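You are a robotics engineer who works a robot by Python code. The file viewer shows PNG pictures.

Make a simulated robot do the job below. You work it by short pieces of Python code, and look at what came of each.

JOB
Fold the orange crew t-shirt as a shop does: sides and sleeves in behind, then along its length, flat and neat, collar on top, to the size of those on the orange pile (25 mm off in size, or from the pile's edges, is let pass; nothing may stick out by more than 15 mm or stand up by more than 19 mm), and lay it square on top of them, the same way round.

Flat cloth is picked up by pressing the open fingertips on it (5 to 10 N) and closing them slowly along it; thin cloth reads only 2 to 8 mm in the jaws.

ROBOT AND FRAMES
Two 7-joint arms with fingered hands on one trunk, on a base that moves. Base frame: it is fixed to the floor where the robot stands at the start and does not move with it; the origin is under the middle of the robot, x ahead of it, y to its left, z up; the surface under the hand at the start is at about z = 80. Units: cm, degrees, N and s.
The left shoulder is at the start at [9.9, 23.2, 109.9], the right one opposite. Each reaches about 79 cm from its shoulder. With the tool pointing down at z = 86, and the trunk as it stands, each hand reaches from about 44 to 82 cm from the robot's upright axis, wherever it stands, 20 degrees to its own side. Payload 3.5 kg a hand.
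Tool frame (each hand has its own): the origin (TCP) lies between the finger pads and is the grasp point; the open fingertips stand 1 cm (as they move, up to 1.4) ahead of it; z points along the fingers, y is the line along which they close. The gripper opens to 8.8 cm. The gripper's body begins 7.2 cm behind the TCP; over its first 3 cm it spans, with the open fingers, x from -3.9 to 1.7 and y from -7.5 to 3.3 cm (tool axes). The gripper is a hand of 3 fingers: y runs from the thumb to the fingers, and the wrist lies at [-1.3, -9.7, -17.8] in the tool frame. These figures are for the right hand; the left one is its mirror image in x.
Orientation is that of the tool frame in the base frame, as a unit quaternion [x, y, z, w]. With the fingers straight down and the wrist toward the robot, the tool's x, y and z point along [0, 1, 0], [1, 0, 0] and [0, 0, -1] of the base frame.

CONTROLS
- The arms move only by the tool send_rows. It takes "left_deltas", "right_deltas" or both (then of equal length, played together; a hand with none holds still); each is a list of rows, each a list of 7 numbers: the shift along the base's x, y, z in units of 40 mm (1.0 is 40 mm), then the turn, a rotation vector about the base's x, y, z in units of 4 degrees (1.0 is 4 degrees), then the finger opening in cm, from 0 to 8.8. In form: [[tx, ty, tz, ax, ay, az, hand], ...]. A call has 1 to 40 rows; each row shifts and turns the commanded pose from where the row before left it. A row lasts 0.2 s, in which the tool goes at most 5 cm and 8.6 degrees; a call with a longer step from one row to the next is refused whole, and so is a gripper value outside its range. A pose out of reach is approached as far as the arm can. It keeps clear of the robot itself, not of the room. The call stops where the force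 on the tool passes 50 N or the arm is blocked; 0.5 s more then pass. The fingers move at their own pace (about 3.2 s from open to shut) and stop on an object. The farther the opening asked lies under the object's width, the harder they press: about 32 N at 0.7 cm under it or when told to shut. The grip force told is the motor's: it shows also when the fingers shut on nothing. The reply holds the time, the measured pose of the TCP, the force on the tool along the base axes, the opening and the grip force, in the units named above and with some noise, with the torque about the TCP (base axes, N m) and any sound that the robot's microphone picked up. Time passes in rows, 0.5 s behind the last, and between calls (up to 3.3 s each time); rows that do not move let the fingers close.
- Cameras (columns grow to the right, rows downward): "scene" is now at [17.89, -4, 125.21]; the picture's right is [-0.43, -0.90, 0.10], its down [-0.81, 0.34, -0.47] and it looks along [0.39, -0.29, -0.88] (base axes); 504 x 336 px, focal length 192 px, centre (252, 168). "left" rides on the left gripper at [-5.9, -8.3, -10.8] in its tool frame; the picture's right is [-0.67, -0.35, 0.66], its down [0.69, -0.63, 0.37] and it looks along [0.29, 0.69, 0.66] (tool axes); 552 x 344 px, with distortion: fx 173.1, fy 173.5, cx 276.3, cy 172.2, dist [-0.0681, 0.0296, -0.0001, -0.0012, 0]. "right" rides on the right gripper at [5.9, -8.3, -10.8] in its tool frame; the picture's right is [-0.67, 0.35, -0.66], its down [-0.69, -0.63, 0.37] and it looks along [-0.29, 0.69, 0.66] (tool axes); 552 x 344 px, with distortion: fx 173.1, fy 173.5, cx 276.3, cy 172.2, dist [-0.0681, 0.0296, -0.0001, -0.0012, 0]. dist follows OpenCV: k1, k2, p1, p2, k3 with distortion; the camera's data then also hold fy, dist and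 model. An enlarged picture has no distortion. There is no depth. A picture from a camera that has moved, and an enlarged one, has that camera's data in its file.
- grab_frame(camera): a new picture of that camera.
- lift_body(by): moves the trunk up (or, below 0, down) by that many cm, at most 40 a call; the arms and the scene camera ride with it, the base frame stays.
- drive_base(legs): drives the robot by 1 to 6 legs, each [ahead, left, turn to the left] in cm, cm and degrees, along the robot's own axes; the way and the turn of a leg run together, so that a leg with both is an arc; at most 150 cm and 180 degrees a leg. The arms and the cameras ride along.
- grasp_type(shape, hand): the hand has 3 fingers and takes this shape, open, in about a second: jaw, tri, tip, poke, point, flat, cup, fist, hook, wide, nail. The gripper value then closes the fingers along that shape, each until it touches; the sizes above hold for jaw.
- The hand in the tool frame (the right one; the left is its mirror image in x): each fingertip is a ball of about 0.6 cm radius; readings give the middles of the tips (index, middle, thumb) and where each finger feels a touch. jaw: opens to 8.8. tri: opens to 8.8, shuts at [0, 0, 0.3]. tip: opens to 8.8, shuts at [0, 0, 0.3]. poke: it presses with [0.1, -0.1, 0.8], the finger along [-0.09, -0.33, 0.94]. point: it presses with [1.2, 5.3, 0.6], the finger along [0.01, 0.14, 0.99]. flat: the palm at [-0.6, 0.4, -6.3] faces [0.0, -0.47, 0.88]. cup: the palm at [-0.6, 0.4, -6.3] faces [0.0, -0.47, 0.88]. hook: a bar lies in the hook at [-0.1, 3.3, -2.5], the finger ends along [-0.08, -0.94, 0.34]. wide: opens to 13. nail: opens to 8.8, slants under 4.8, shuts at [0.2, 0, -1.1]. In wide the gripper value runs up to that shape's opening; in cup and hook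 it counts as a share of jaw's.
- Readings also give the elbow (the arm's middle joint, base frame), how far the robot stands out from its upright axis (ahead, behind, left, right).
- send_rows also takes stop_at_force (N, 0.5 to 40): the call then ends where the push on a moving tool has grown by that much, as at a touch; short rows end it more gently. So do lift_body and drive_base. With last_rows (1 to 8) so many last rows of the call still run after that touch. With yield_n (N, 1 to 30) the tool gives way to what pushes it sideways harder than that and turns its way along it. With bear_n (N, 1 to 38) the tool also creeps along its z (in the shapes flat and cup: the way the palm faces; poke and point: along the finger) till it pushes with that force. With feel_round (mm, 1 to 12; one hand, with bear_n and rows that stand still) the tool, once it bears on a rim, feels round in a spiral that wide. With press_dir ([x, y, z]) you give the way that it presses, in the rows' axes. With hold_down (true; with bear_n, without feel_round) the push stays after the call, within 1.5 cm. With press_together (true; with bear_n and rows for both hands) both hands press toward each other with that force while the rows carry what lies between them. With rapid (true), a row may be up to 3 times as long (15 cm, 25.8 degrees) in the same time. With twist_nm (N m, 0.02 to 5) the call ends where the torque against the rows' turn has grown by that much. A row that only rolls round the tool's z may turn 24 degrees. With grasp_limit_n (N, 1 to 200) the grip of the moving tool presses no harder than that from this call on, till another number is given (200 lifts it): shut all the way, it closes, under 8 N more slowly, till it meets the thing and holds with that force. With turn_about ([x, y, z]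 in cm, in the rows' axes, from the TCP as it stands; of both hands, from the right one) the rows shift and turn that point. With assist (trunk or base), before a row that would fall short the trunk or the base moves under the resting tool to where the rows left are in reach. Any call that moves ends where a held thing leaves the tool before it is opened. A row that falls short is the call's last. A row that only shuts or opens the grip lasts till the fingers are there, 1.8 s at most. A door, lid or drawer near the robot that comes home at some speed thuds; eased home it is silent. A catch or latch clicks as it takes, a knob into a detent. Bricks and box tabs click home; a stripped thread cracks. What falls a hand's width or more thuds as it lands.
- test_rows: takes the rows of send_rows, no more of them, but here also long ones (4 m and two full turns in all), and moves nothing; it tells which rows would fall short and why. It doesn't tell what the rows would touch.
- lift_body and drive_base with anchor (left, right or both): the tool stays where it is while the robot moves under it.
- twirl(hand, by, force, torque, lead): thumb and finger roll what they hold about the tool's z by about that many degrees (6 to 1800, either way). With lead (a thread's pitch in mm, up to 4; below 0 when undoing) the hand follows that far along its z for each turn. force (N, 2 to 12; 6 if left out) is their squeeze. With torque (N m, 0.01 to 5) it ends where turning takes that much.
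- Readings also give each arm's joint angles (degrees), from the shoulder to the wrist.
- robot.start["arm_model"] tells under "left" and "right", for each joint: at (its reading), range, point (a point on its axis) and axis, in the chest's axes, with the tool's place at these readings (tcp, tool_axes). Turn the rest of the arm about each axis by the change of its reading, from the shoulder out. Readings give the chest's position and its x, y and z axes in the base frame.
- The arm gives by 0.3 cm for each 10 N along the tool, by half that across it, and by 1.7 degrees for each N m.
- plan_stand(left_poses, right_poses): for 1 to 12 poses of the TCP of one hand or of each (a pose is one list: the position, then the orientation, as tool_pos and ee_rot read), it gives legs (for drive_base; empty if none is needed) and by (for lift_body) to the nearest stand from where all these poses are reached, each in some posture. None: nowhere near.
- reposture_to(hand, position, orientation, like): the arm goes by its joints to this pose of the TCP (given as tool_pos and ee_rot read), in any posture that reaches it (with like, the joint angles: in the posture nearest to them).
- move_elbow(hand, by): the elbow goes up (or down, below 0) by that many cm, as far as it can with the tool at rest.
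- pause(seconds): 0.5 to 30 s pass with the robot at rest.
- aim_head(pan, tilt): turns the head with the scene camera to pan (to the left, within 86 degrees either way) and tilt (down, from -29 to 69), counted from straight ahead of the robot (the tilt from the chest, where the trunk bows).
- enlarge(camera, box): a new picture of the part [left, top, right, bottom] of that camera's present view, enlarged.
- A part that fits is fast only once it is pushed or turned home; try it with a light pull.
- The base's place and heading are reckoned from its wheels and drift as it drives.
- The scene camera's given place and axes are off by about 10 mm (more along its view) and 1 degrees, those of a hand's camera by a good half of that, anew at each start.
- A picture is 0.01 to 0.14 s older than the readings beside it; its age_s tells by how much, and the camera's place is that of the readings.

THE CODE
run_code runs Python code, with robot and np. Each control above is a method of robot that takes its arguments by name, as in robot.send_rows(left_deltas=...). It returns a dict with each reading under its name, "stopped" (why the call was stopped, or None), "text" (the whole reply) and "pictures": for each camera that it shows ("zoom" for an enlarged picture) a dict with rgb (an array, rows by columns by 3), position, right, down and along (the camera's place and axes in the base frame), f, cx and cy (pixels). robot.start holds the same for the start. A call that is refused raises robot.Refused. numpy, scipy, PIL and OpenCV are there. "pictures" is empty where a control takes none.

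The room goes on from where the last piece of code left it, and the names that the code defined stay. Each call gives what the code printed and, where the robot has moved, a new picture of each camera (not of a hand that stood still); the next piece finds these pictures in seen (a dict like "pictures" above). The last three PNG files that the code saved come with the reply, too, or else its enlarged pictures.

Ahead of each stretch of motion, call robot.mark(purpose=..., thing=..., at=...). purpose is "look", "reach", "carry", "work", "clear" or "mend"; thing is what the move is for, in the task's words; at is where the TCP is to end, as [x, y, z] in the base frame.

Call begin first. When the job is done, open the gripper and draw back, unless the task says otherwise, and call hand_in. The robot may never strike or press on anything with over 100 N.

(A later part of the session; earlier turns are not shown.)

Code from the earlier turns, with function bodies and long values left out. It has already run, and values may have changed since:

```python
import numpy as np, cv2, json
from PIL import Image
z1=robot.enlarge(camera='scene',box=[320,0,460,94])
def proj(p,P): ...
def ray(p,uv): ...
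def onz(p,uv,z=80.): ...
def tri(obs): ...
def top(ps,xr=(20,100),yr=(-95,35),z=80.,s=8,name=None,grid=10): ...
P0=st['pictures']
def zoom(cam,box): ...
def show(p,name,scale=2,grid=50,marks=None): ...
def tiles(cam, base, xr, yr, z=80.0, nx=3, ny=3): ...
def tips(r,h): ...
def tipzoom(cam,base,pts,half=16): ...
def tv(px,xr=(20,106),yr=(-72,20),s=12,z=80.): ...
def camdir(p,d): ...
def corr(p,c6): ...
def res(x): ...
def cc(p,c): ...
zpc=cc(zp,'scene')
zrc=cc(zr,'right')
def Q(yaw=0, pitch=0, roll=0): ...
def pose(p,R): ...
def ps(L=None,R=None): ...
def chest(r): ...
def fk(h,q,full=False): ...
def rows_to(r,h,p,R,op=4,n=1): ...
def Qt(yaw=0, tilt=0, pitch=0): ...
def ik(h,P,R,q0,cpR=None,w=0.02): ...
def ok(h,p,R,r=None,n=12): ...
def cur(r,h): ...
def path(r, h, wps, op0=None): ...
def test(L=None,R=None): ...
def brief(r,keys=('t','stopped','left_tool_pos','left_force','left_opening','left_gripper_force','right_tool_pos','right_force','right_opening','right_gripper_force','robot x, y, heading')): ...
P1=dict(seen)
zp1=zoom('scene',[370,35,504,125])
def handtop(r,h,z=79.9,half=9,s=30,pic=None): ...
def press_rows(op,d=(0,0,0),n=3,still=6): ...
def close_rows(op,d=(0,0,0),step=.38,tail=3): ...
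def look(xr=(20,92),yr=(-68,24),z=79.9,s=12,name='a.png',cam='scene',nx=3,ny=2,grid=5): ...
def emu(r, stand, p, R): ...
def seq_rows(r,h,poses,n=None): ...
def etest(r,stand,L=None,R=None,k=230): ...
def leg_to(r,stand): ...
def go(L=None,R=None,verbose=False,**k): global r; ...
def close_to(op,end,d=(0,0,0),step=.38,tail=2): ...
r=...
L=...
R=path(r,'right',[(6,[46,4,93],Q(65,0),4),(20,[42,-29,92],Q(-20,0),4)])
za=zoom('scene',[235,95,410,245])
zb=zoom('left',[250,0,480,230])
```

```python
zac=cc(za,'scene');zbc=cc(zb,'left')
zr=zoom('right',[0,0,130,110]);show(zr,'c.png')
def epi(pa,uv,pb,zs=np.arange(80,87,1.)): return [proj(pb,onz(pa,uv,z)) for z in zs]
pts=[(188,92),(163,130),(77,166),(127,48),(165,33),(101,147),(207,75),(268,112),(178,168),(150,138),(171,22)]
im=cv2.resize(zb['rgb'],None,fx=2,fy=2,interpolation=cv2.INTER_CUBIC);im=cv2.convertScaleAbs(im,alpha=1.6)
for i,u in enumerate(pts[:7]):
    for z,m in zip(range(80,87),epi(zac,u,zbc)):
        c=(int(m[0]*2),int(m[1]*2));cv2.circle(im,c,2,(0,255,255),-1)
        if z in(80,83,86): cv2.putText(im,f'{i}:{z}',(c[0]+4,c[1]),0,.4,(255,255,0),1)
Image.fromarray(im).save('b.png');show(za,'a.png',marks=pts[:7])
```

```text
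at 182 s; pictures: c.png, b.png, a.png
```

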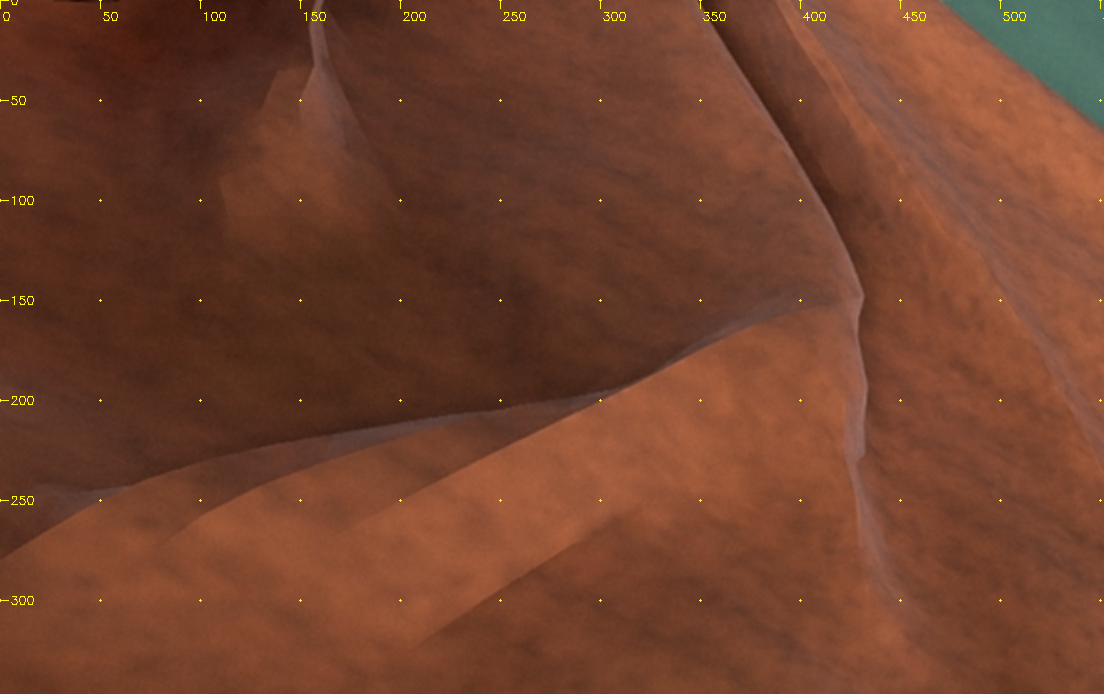

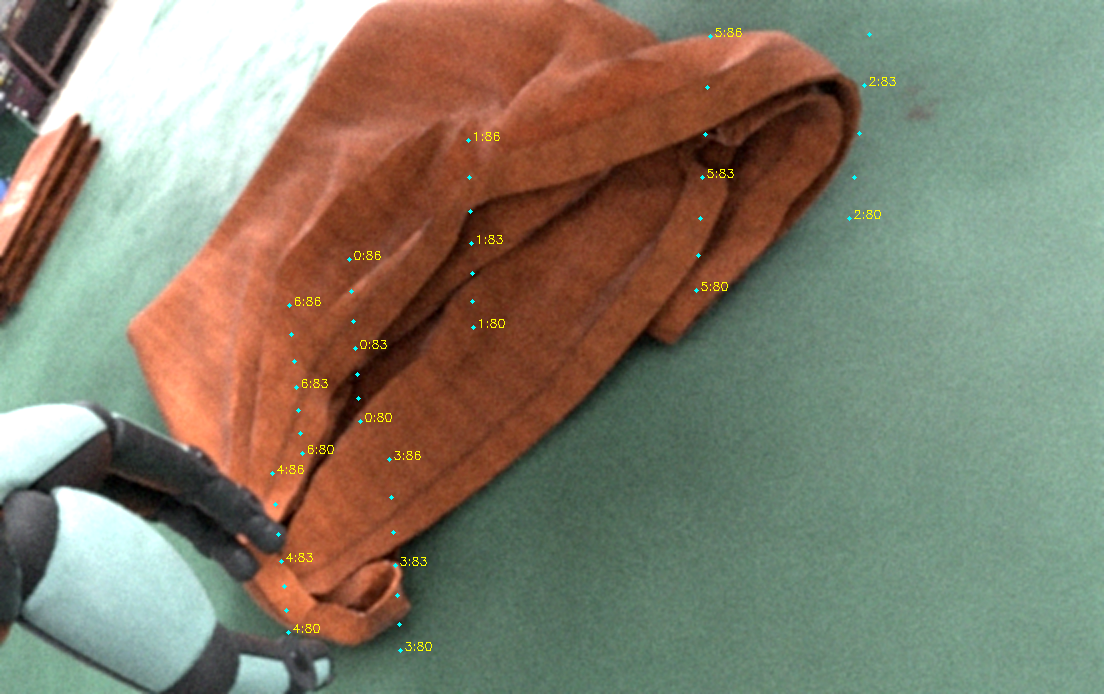

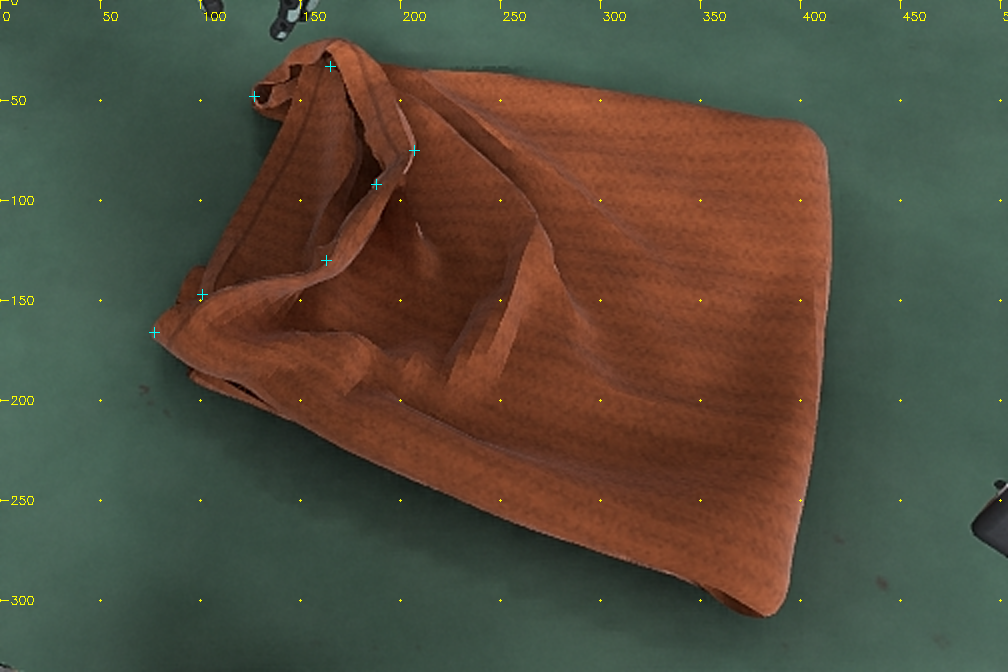

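```python
robot.mark(purpose='mend',thing='bunched top ply at the hem of the orange t-shirt',at=[55.5,-0.3,83.7])
L=path(r,'left',[(8,[56.5,0.8,89],Q(-97,0),5.3),(14,[55.5,-0.3,83.7],Q(-98,0),5.3),(15,[55.5,-0.3,83.7],Q(-98,0),5.3),(27,[55.5,-0.3,83.7],Q(-98,0),0),(30,[55.5,-0.3,83.7],Q(-98,0),0)],op0=3.5)
go(L,None,grasp_limit_n=10);print(r['left_fingertips'])
show(zoom('left',[180,90,440,300]),'a.png',grid=0);show(zoom('scene',[235,95,410,245]),'b.png',grid=0)
```

```text
t: 190.7 | stopped: None | left_tool_pos: [55.46, -0.25, 83.74] | left_force: [-0.1, 0.2, -1.7] | left_opening: 0.86 | left_gripper_force: 10.3 | right_tool_pos: [42.02, -29.05, 92.01] | right_force: [-2.0, -0.3, -0.1] | right_opening: 3.97 | right_gripper_force: 0.0 | robot x, y, heading: [7.24, -7.34, -17.7]
[[-0.51, 0.76, 0.19], [0.95, 0.85, 0.27], [-0.05, -0.6, 0.1]]
at 191 s; pictures: scene, left, a.png, b.png
```

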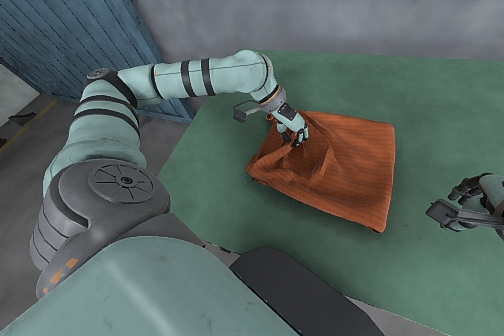

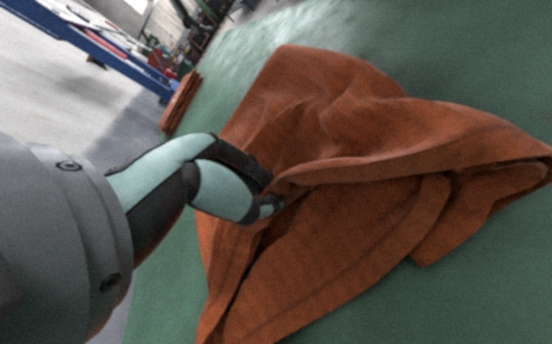

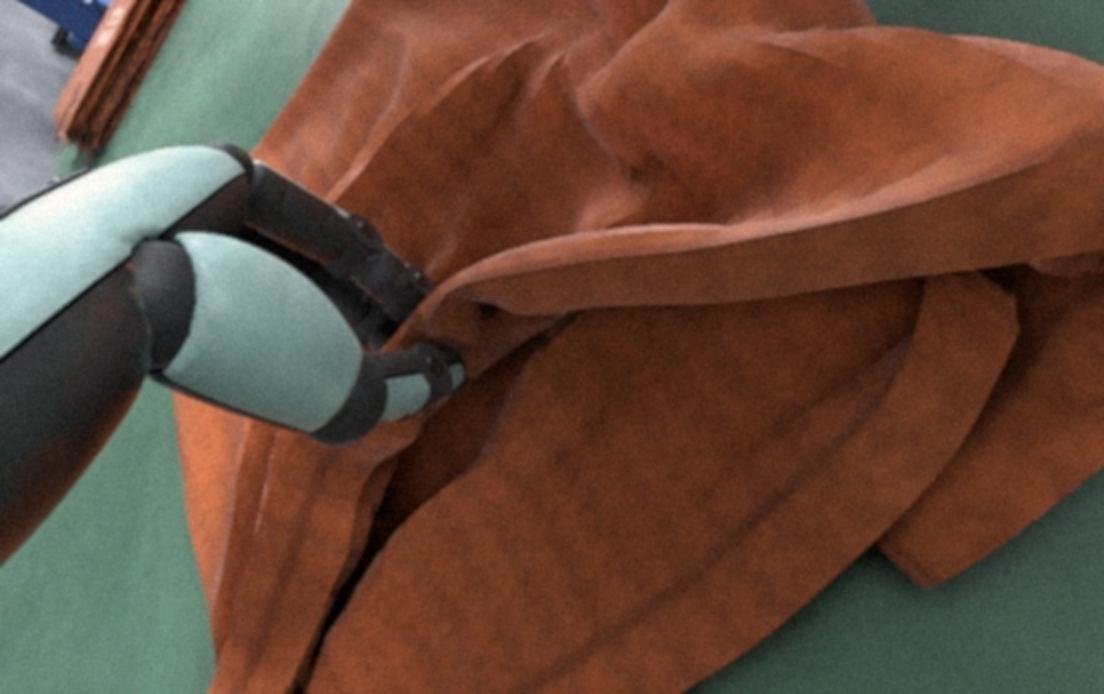

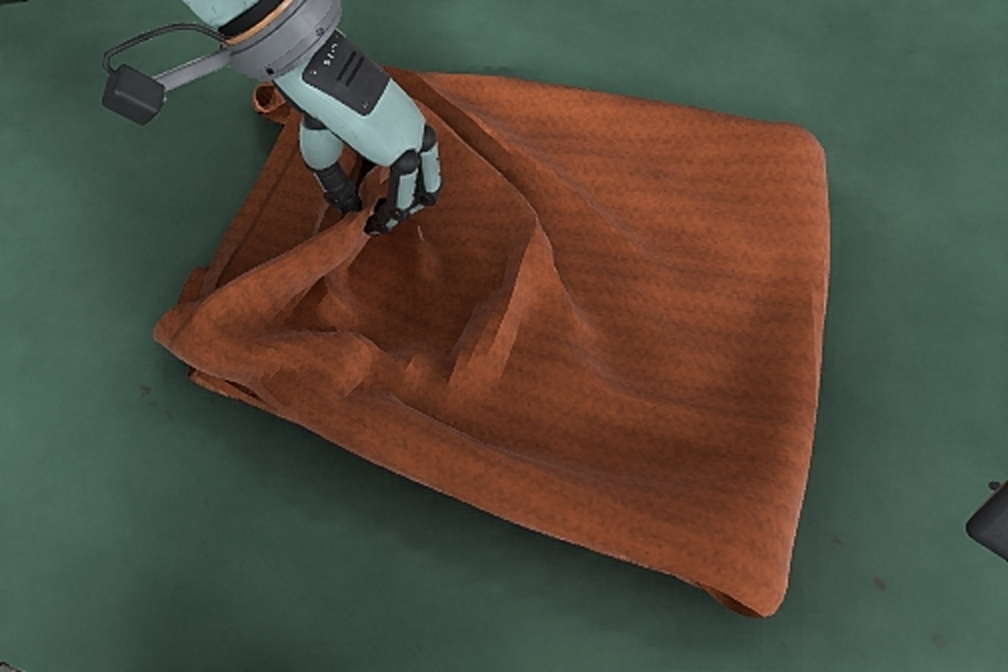

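```python
robot.mark(purpose='mend',thing='bunched top ply at the hem of the orange t-shirt',at=[56.2,5,84.3])
L=path(r,'left',[(5,[55.8,1.8,85.3],Q(-97,6),0),(12,[56.2,5,84.5],Q(-96,15),0)])
go(L,None);print(r['left_fingertips'])
show(zoom('left',[160,40,500,330]),'a.png',grid=0);show(zoom('scene',[235,95,410,245]),'b.png',grid=0);T=look(xr=(28,80),yr=(-40,24),name='c.png',z=81.5,s=16)
```

```text
t: 193.5 | stopped: None | left_tool_pos: [56.2, 4.94, 84.51] | left_force: [-1.3, -0.8, -1.8] | left_opening: 0.86 | left_gripper_force: 9.6 | right_tool_pos: [42.02, -29.04, 92.02] | right_force: [-1.7, -0.5, 0.1] | right_opening: 3.97 | right_gripper_force: 0.0 | robot x, y, heading: [7.24, -7.34, -17.7]
[[-0.5, 0.68, 0.24], [0.95, 0.85, 0.27], [-0.05, -0.6, 0.1]]
at 194 s; pictures: scene, left, a.png, b.png, c.png
```

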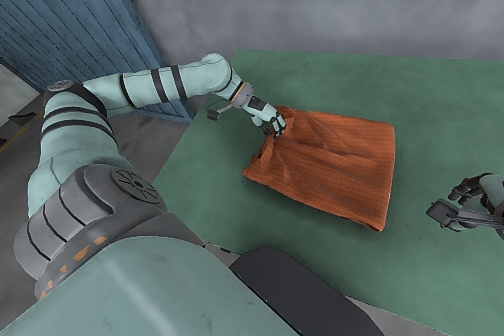

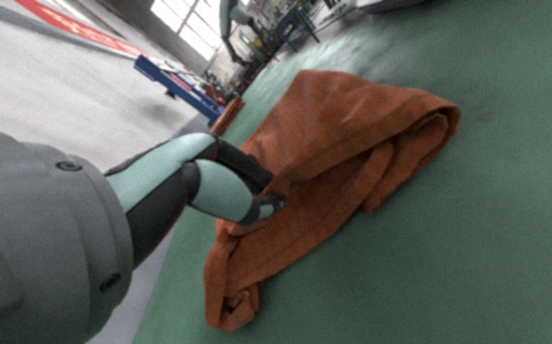

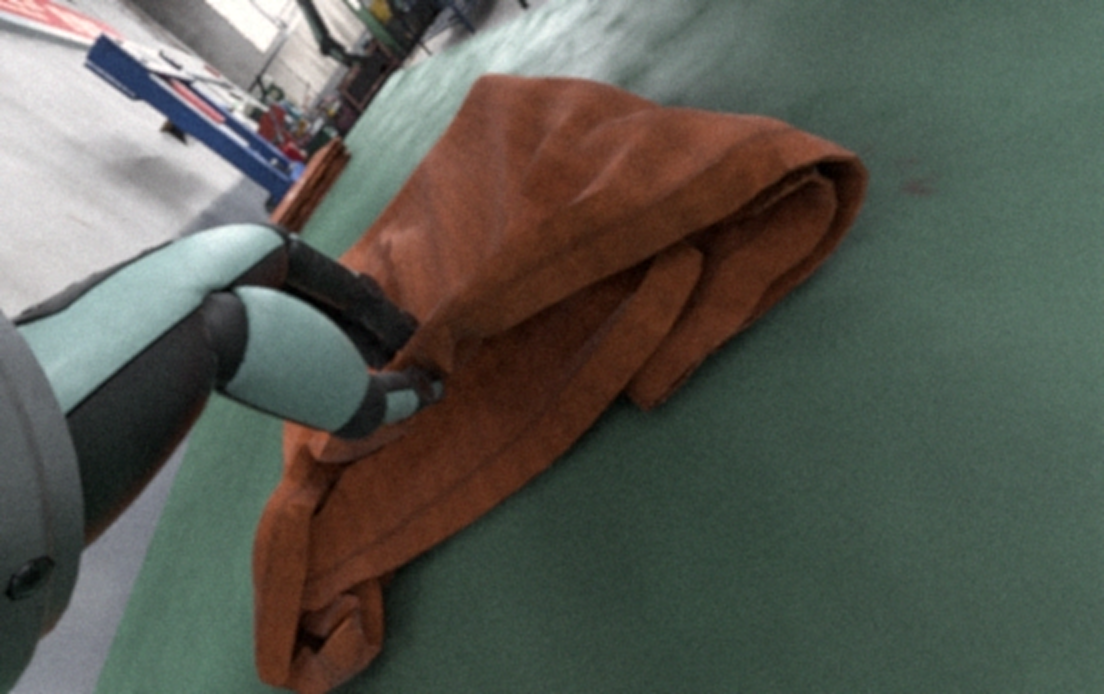

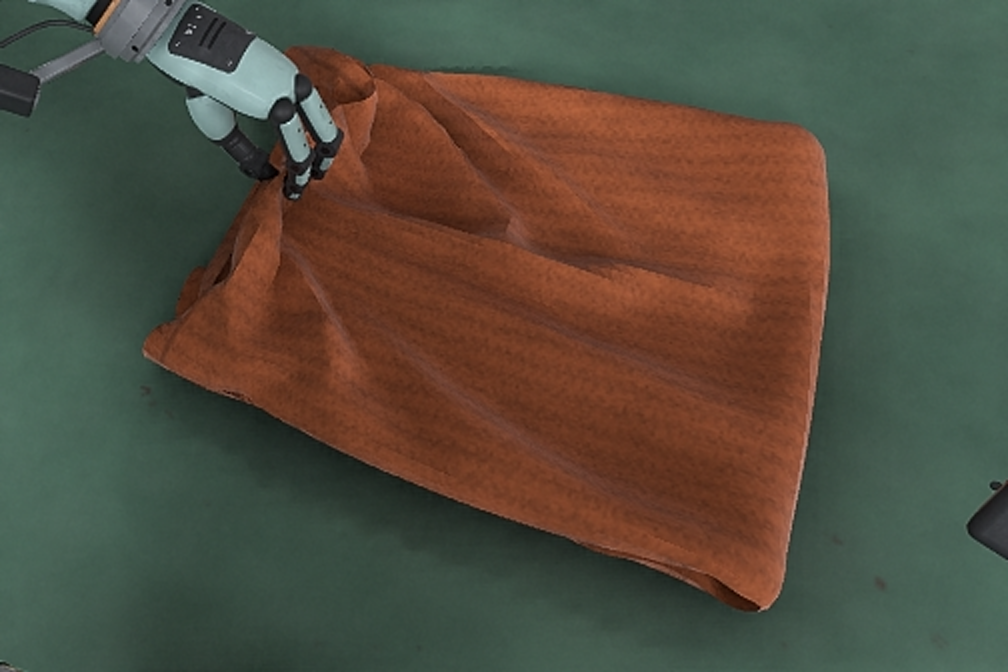

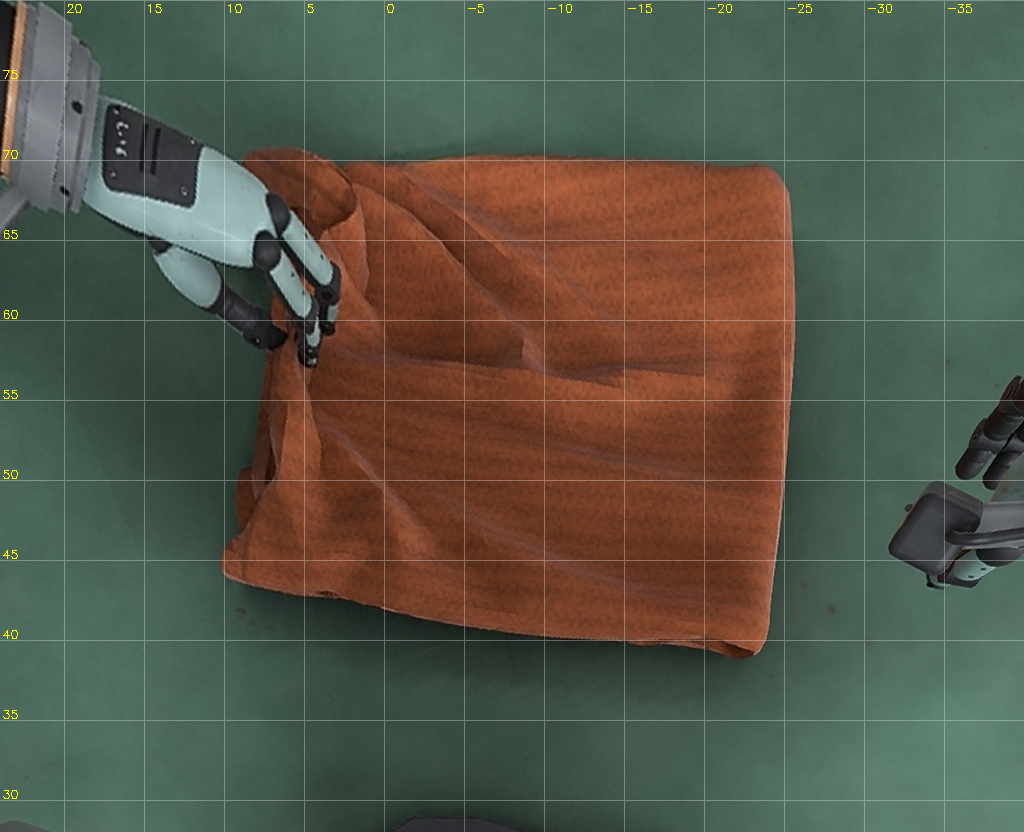

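```python
L=path(r,'left',[(3,[56.2,5.2,83.6],Q(-96,10),0),(9,[56.3,6,83.6],Q(-96,-4),3),(17,[56.8,11.5,83.3],Q(-96,-6),3),(21,[58,12,88],Q(-96,-3),4)])
go(L,None);print(r['left_fingertips'])
zb=zoom('left',[200,0,500,260]);show(zb,'a.png');za=zoom('scene',[235,95,410,245]);show(za,'b.png');T=look(xr=(28,80),yr=(-40,24),name='c.png',z=81.5,s=16)
```

```text
t: 198.4 | stopped: None | left_tool_pos: [58.01, 11.98, 87.99] | left_force: [-1.0, -1.1, -1.8] | left_opening: 3.82 | left_gripper_force: 0.1 | right_tool_pos: [42.01, -29.05, 92.01] | right_force: [-1.7, -0.3, 0.2] | right_opening: 3.97 | right_gripper_force: 0.1 | robot x, y, heading: [7.24, -7.34, -17.7]
[[-0.49, 2.62, 0.34], [0.88, 2.62, 0.47], [-0.08, -2.7, 0.13]]
at 198 s; pictures: scene, left, a.png, b.png, c.png
```

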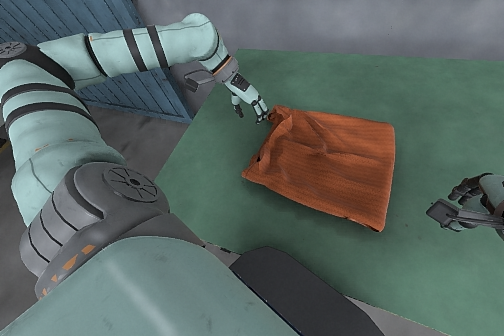

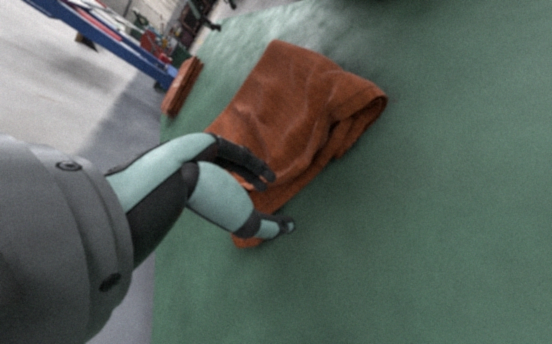

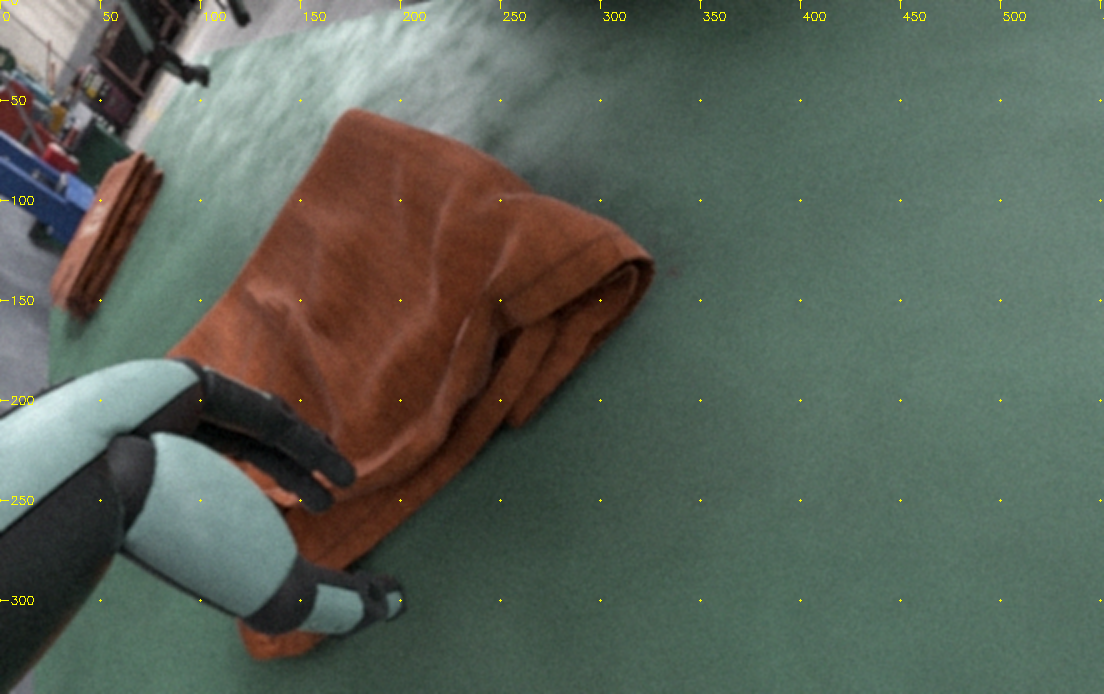

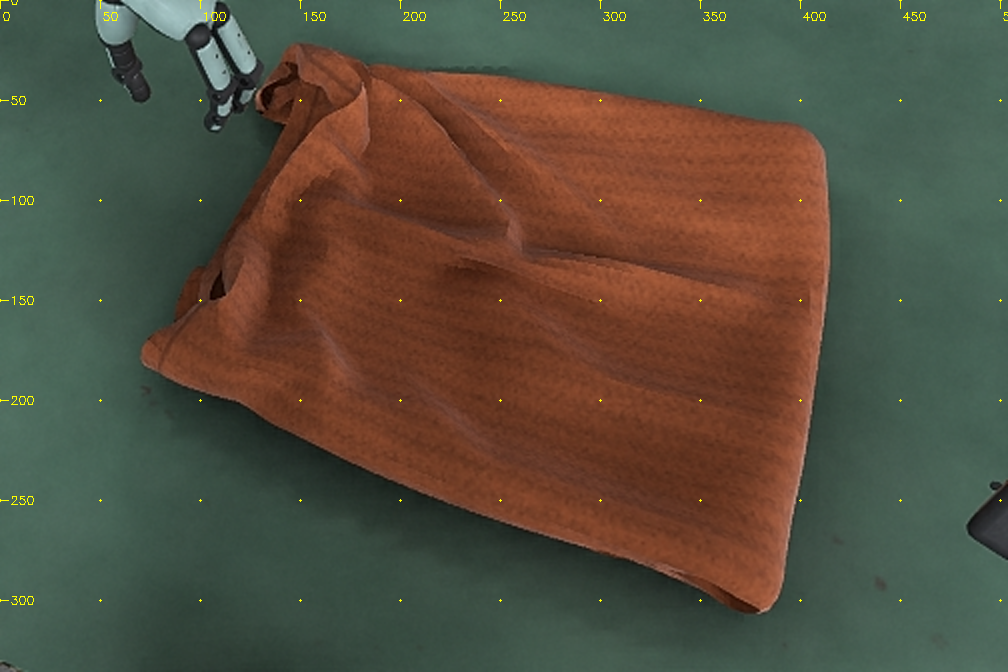

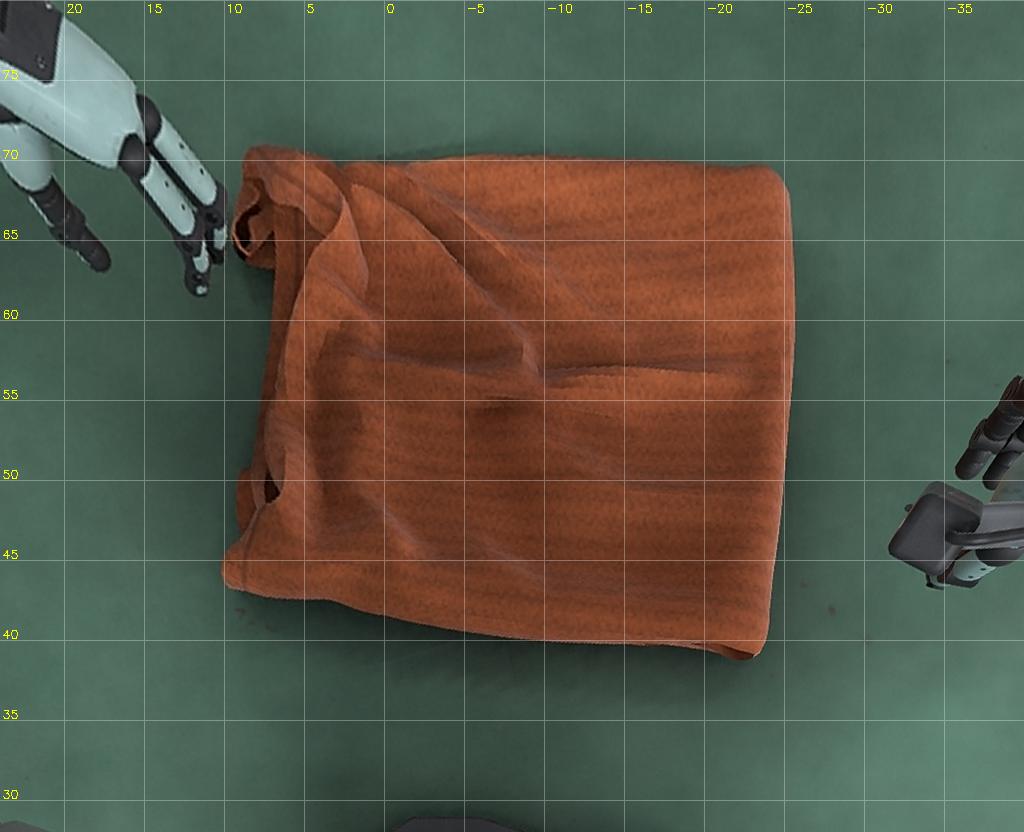

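```python
from scipy.ndimage import gaussian_filter, median_filter
import matplotlib
def views(cam,xr,yr,z=82,nx=3,ny=3):
    p=robot.grab_frame(camera=cam)['pictures'][cam]
    try: T=tiles(cam,p,xr,yr,z=z,nx=nx,ny=ny)
    except ValueError: T=[p]
    return [cc(q,cam) for q in T]
def sweep(VA,VB,xr,yr,zs,s=10,win=.9,off=(0,0)):
    C=[]
    for z in zs:
        ims=[]
        for k,V in enumerate((VA,VB)):
            o=off if k else (0,0)
            a=top(V,xr=(xr[0]+o[0],xr[1]+o[0]),yr=(yr[0]+o[1],yr[1]+o[1]),z=z,s=s,grid=0).astype(float)
            g=np.log(a[...,0]+a[...,1]+8);g=gaussian_filter(g,.08*s)-gaussian_filter(g,.5*s);ims.append(g)
        h=min(i.shape[0] for i in ims);w=min(i.shape[1] for i in ims);a,b=[i[:h,:w] for i in ims];G=lambda v:gaussian_filter(v,win*s)
        a=np.tanh(a/.03);b=np.tanh(b/.03)
        C.append(G(a*b)/np.sqrt(G(a*a)*G(b*b)+1e-6))
    C=np.array(C);return np.array(zs)[C.argmax(0)],C.max(0)
def hshow(Z,S,xr,yr,name,lo,hi,s=10,th=.3):
    c=cv2.applyColorMap(np.uint8(np.clip((Z-lo)/(hi-lo),0,1)*255),cv2.COLORMAP_JET)[...,::-1].copy();c[S<th]=60
    c=cv2.resize(c,None,fx=2,fy=2,interpolation=cv2.INTER_NEAREST)
    for x in np.arange(np.ceil(xr[0]/3)*3+1.5,xr[1]-1,3):
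        for y in np.arange(np.ceil(yr[0]/3)*3+1.5,yr[1]-1,3):
            i,j=int((xr[1]-x)*s),int((yr[1]-y)*s)
            if S[i,j]>=th: cv2.putText(c,f'{Z[i,j]-80:.1f}',(2*j-12,2*i+4),0,.42,(0,0,0),1)
    Image.fromarray(c).save(name)
xr,yr=(36,74),(-28,13)
VS=views('scene',xr,yr);VL=views('left',xr,yr);VR=views('right',xr,yr)
zs=np.arange(79.4,86,.2)
Z,S=sweep(VS,VR,xr,yr,zs);hshow(Z,S,xr,yr,'a.png',79.5,85.5)
Z,S=sweep(VS,VL,xr,yr,zs);hshow(Z,S,xr,yr,'b.png',79.5,85.5)
top(VS,xr=xr,yr=yr,z=82.3,s=20,name='c.png',grid=3)
```

```text
Traceback (most recent call last):
  File "code80", line 3, in <module>
    import matplotlib
ModuleNotFoundError: No module named 'matplotlib'
at 198 s; pictures: none, as the robot has not moved
```

```python
from scipy.ndimage import gaussian_filter, median_filter
def views(cam,xr,yr,z=82,nx=3,ny=3):
    p=robot.grab_frame(camera=cam)['pictures'][cam]
    try: T=tiles(cam,p,xr,yr,z=z,nx=nx,ny=ny)
    except ValueError: T=[p]
    return [cc(q,cam) for q in T]
def sweep(VA,VB,xr,yr,zs,s=10,win=.9,off=(0,0)):
    C=[]
    for z in zs:
        ims=[]
        for k,V in enumerate((VA,VB)):
            o=off if k else (0,0)
            a=top(V,xr=(xr[0]+o[0],xr[1]+o[0]),yr=(yr[0]+o[1],yr[1]+o[1]),z=z,s=s,grid=0).astype(float)
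            g=np.log(a[...,0]+a[...,1]+8);g=gaussian_filter(g,.12*s)-gaussian_filter(g,.6*s);ims.append(g)
        h=min(i.shape[0] for i in ims);w=min(i.shape[1] for i in ims);a,b=[i[:h,:w] for i in ims];G=lambda v:gaussian_filter(v,win*s)
        a=np.tanh(a/.03);b=np.tanh(b/.03)
        C.append(G(a*b)/np.sqrt(G(a*a)*G(b*b)+1e-6))
    C=np.array(C);return np.array(zs)[C.argmax(0)],C.max(0)
def hshow(Z,S,xr,yr,name,lo,hi,s=10,th=.3,z0=80):
    c=cv2.applyColorMap(np.uint8(np.clip((Z-lo)/(hi-lo),0,1)*255),cv2.COLORMAP_JET)[...,::-1].copy();c[S<th]=60
    c=cv2.resize(c,None,fx=2,fy=2,interpolation=cv2.INTER_NEAREST)
    for x in np.arange(np.ceil(xr[0]/3)*3+1.5,xr[1]-1,3):
        for y in np.arange(np.ceil(yr[0]/3)*3+1.5,yr[1]-1,3):
            i,j=int((xr[1]-x)*s),int((yr[1]-y)*s)
            if S[i,j]>=th: cv2.putText(c,f'{Z[i,j]-z0:.1f}',(2*j-12,2*i+4),0,.42,(0,0,0),1)
    Image.fromarray(c).save(name)
xr,yr=(36,74),(-28,13)
VS=views('scene',xr,yr);VL=views('left',xr,yr);VR=views('right',xr,yr)
zs=np.arange(79.4,86,.2)
Z,S=sweep(VS,VR,xr,yr,zs);hshow(Z,S,xr,yr,'a.png',79.5,85.5)
Z,S=sweep(VS,VL,xr,yr,zs);hshow(Z,S,xr,yr,'b.png',79.5,85.5)
_=top(VS,xr=xr,yr=yr,z=82.3,s=20,name='c.png',grid=3)
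```

```text
at 198 s; pictures: a.png, b.png, c.png
```

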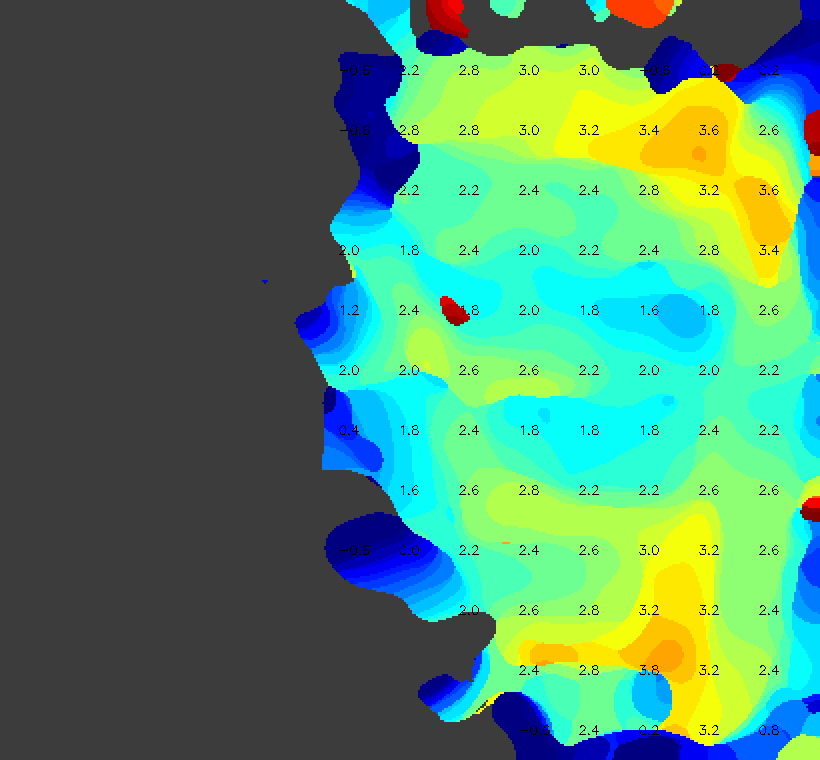

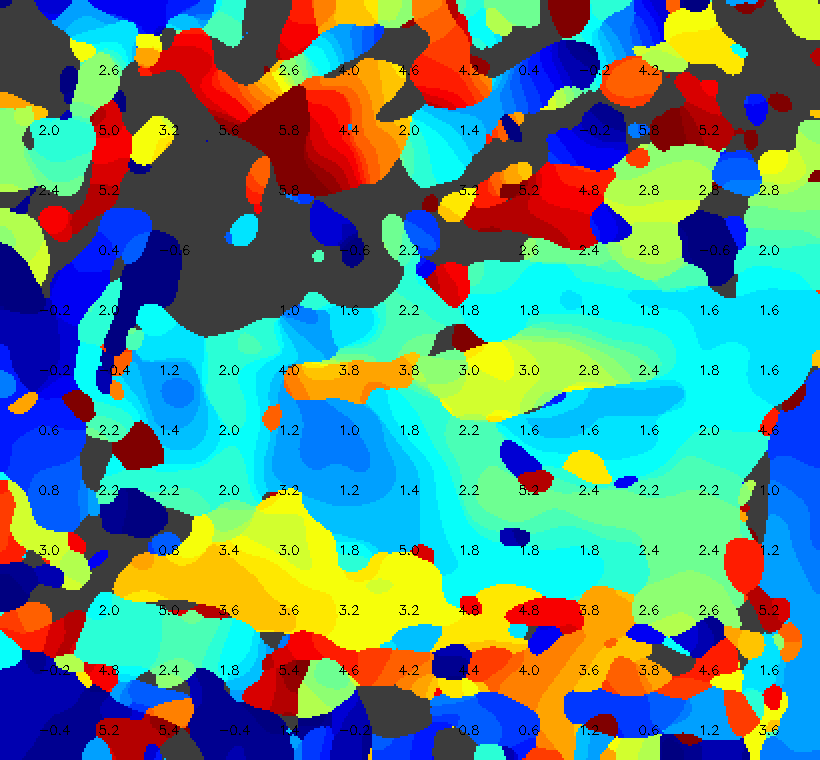

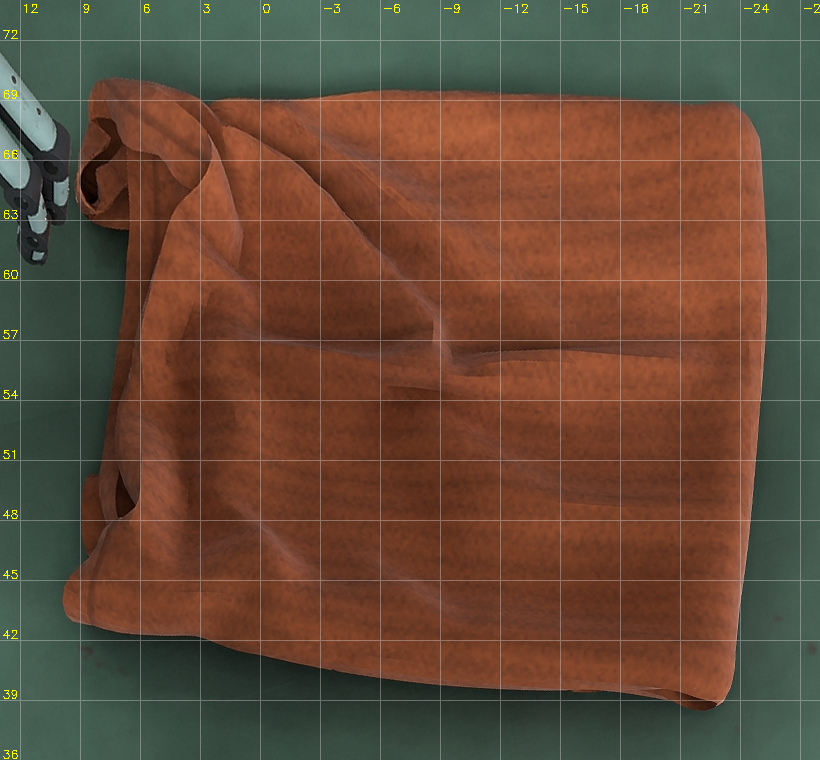

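```python
VA=[cc(P0['scene'],'scene'),cc(z1['pictures']['zoom'],'scene'),zpc];VB=[cc(P1['scene'],'scene'),cc(zp1,'scene')]
xr,yr=(46,100),(-124,-74)
Z,S=sweep(VA,VB,xr,yr,np.arange(78.6,88,.2),win=1.2);hshow(Z,S,xr,yr,'a.png',79,87)
VC=[cc(P0['right'],'right'),zrc]
Z,S=sweep(VC,VB,xr,yr,np.arange(78.6,88,.2),win=1.2);hshow(Z,S,xr,yr,'b.png',79,87)
_=top(VB,xr=xr,yr=yr,z=84.7,s=20,name='c.png',grid=3)
```

```text
at 198 s; pictures: a.png, b.png, c.png
```

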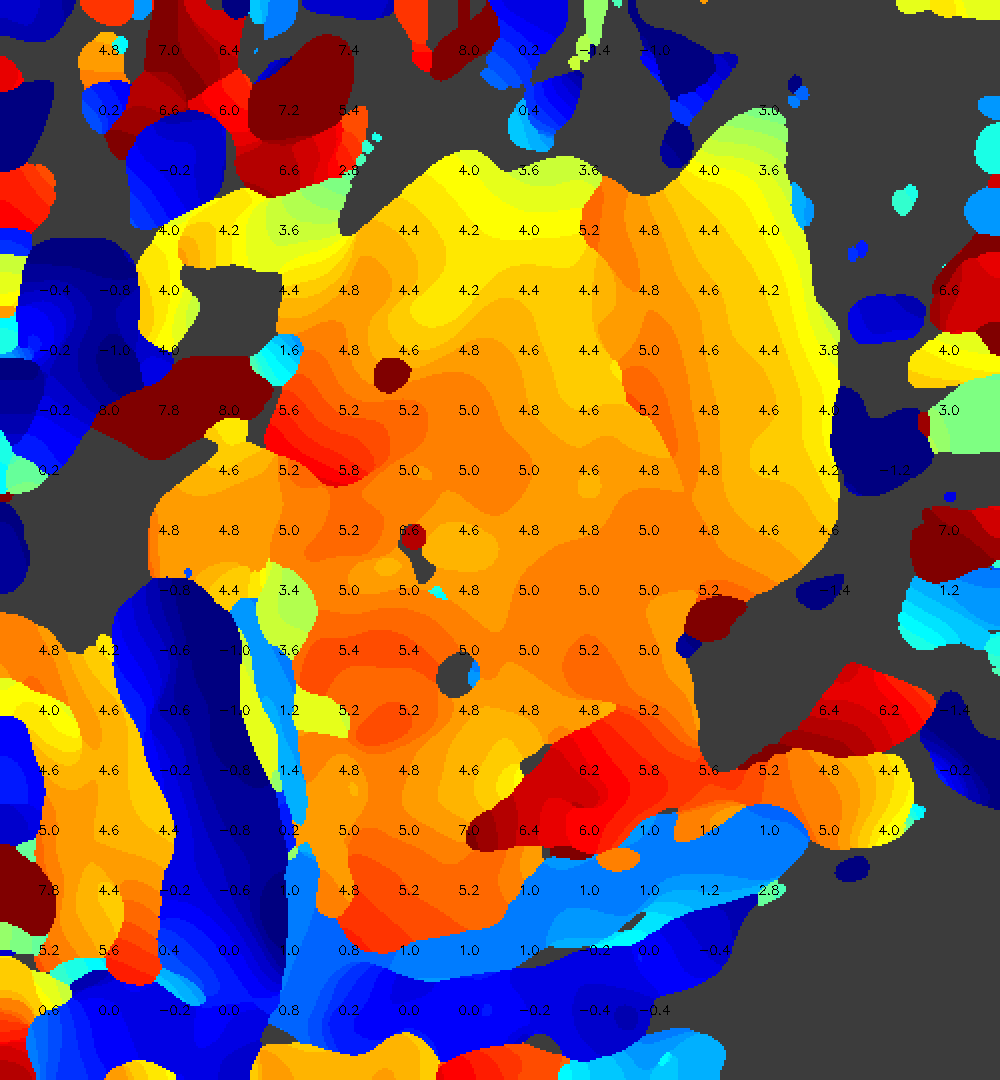

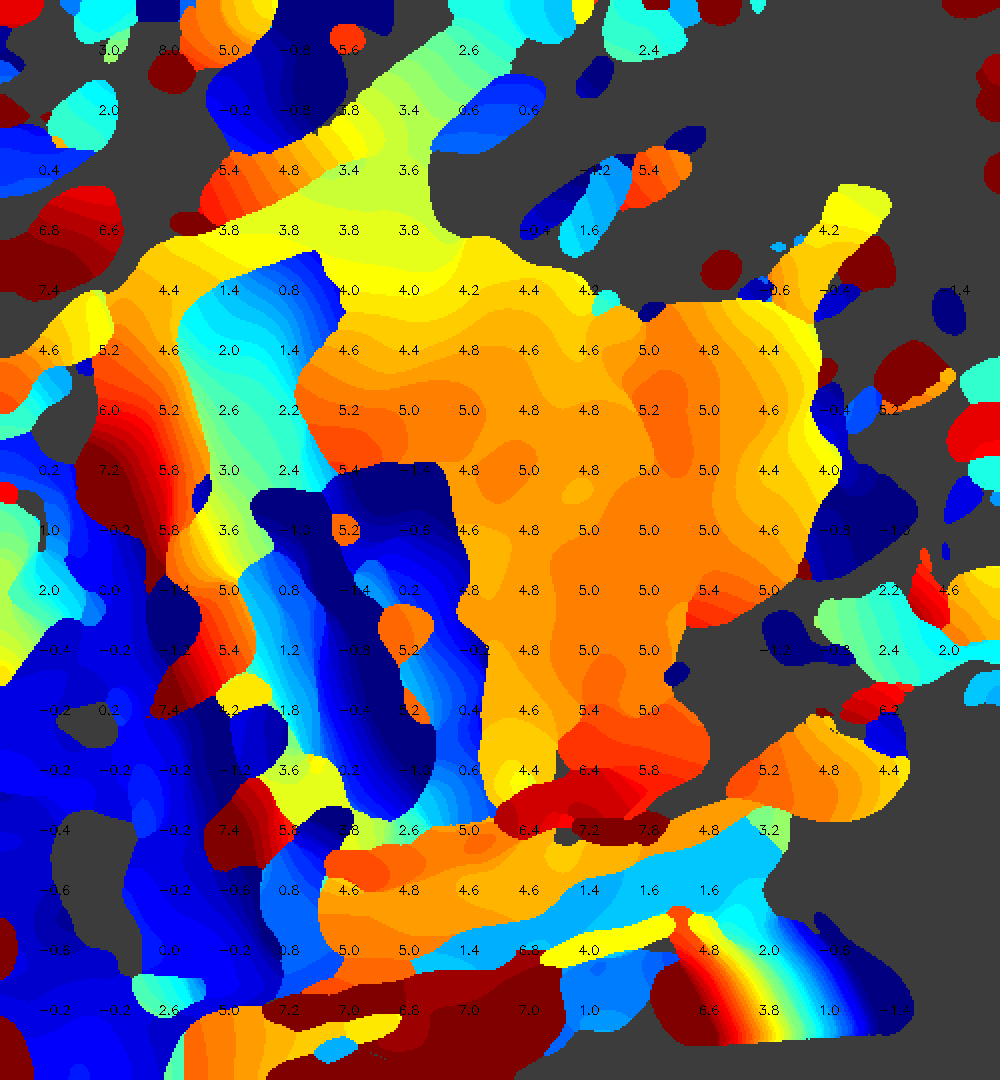

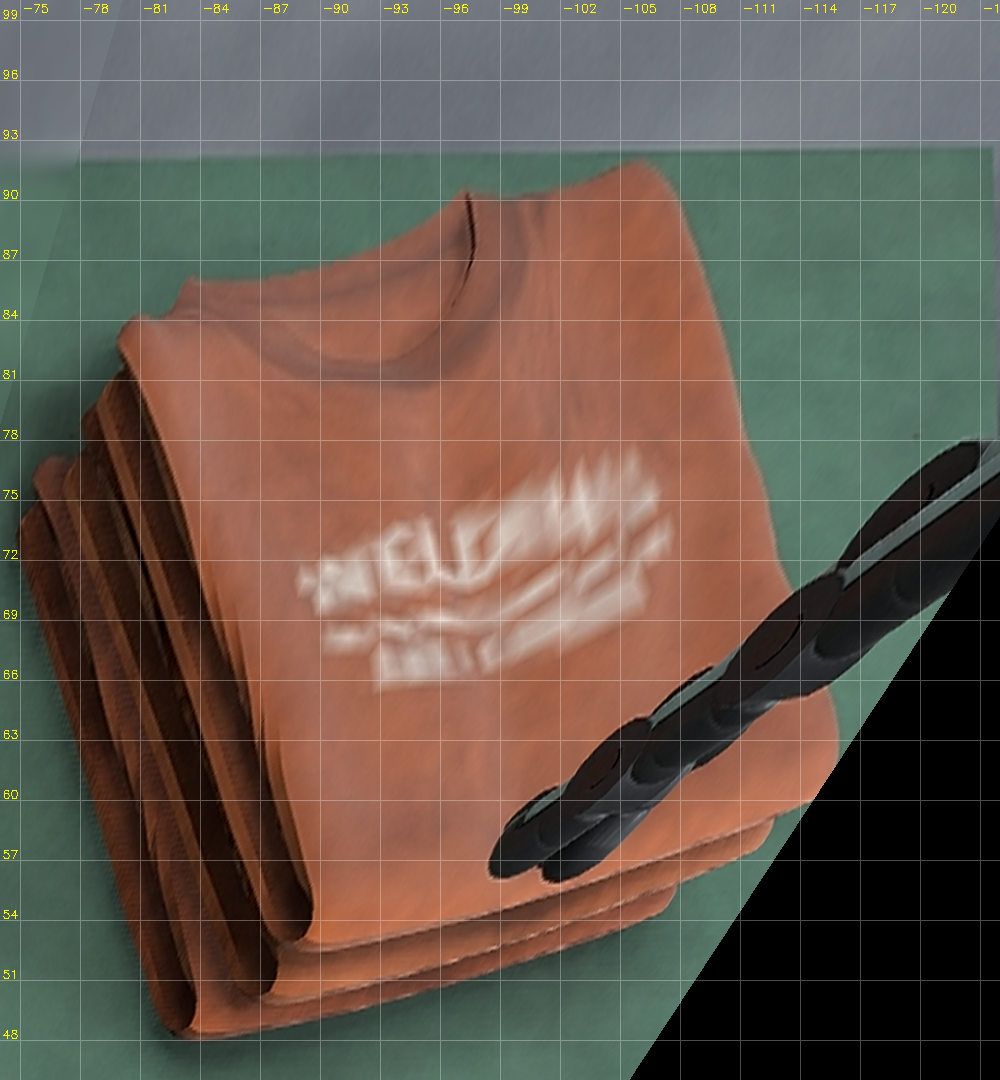

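```python
here=r['robot x, y, heading'];print(r['right_joint angles'],r['right_elbow'])
for s in [here,(3,-5,-30),(0,-4,-40),(-2,-4,-45),(2,-6,-50),(-4,-6,-35)]:
    best=None
    for yw in (-50,-60,-70,-80,-90):
        a=seq_rows(r,'right',[emu(r,s,*q) for q in [([42.5,-24,90],Q(s[2])),([42.5,-22.5,86],Q(yw)),([42.5,-22.3,81.4],Q(yw))]],n=12)
        b=seq_rows(r,'left',[emu(r,s,*q) for q in [([65,-10,92],Q(-93)),([65.5,-23,86],Q(-93)),([65.5,-23.5,81.4],Q(-93))]],n=12)
        t=robot.test_rows(left_deltas=b,right_deltas=a)['text']
        if 'fall short' in t: break
        best=yw
    print(s,best,t.split('\n')[0][:260])
```

```text
[150.8, 47.0, -130.2, 143.8, 77.0, -63.4, 151.9] [26.3, -43.6, 132.7]
[7.24, -7.34, -17.7] None right hand would fall short: row 20, 22, 23, 24, 25, 26, 27, 28, 29, 30, 31, 32, 33, 34, 35, 36 (row 20: the arm would meet the robot's body; short by 0.4 cm and 3.0 degrees; another posture of the arm reaches the last pose; with assist the robot looks for a p
(3, -5, -30) -50 right hand would fall short: row 34, 35, 36 (row 34: the arm would meet the robot's body; short by 0.4 cm and 0.0 degrees; another posture of the arm reaches the last pose; with assist the robot looks for a place from which the rows are in reach)
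(0, -4, -40) -70 right hand would fall short: row 23, 24 (row 23: the arm would meet the robot's body; short by 0.3 cm and 3.0 degrees; another posture of the arm reaches the last pose; with assist the robot looks for a place from which the rows are in reach)
(-2, -4, -45) None right hand would fall short: row 12 (row 12: the arm would meet the robot's body; short by 1.2 cm and 0.0 degrees; another posture of the arm reaches the last pose; with assist the robot looks for a place from which the rows are in reach)
(2, -6, -50) None right hand would fall short: row 10 (row 10: the arm would meet the robot's body; short by 0.9 cm and 0.0 degrees; another posture of the arm reaches the last pose; with assist the robot looks for a place from which the rows are in reach)
(-4, -6, -35) -60 right hand would fall short: row 19 (row 19: the arm would meet the robot's body; short by 0.3 cm and 3.0 degrees; another posture of the arm reaches the last pose; with assist the robot looks for a place from which the rows are in reach)
at 198 s; pictures: scene
```

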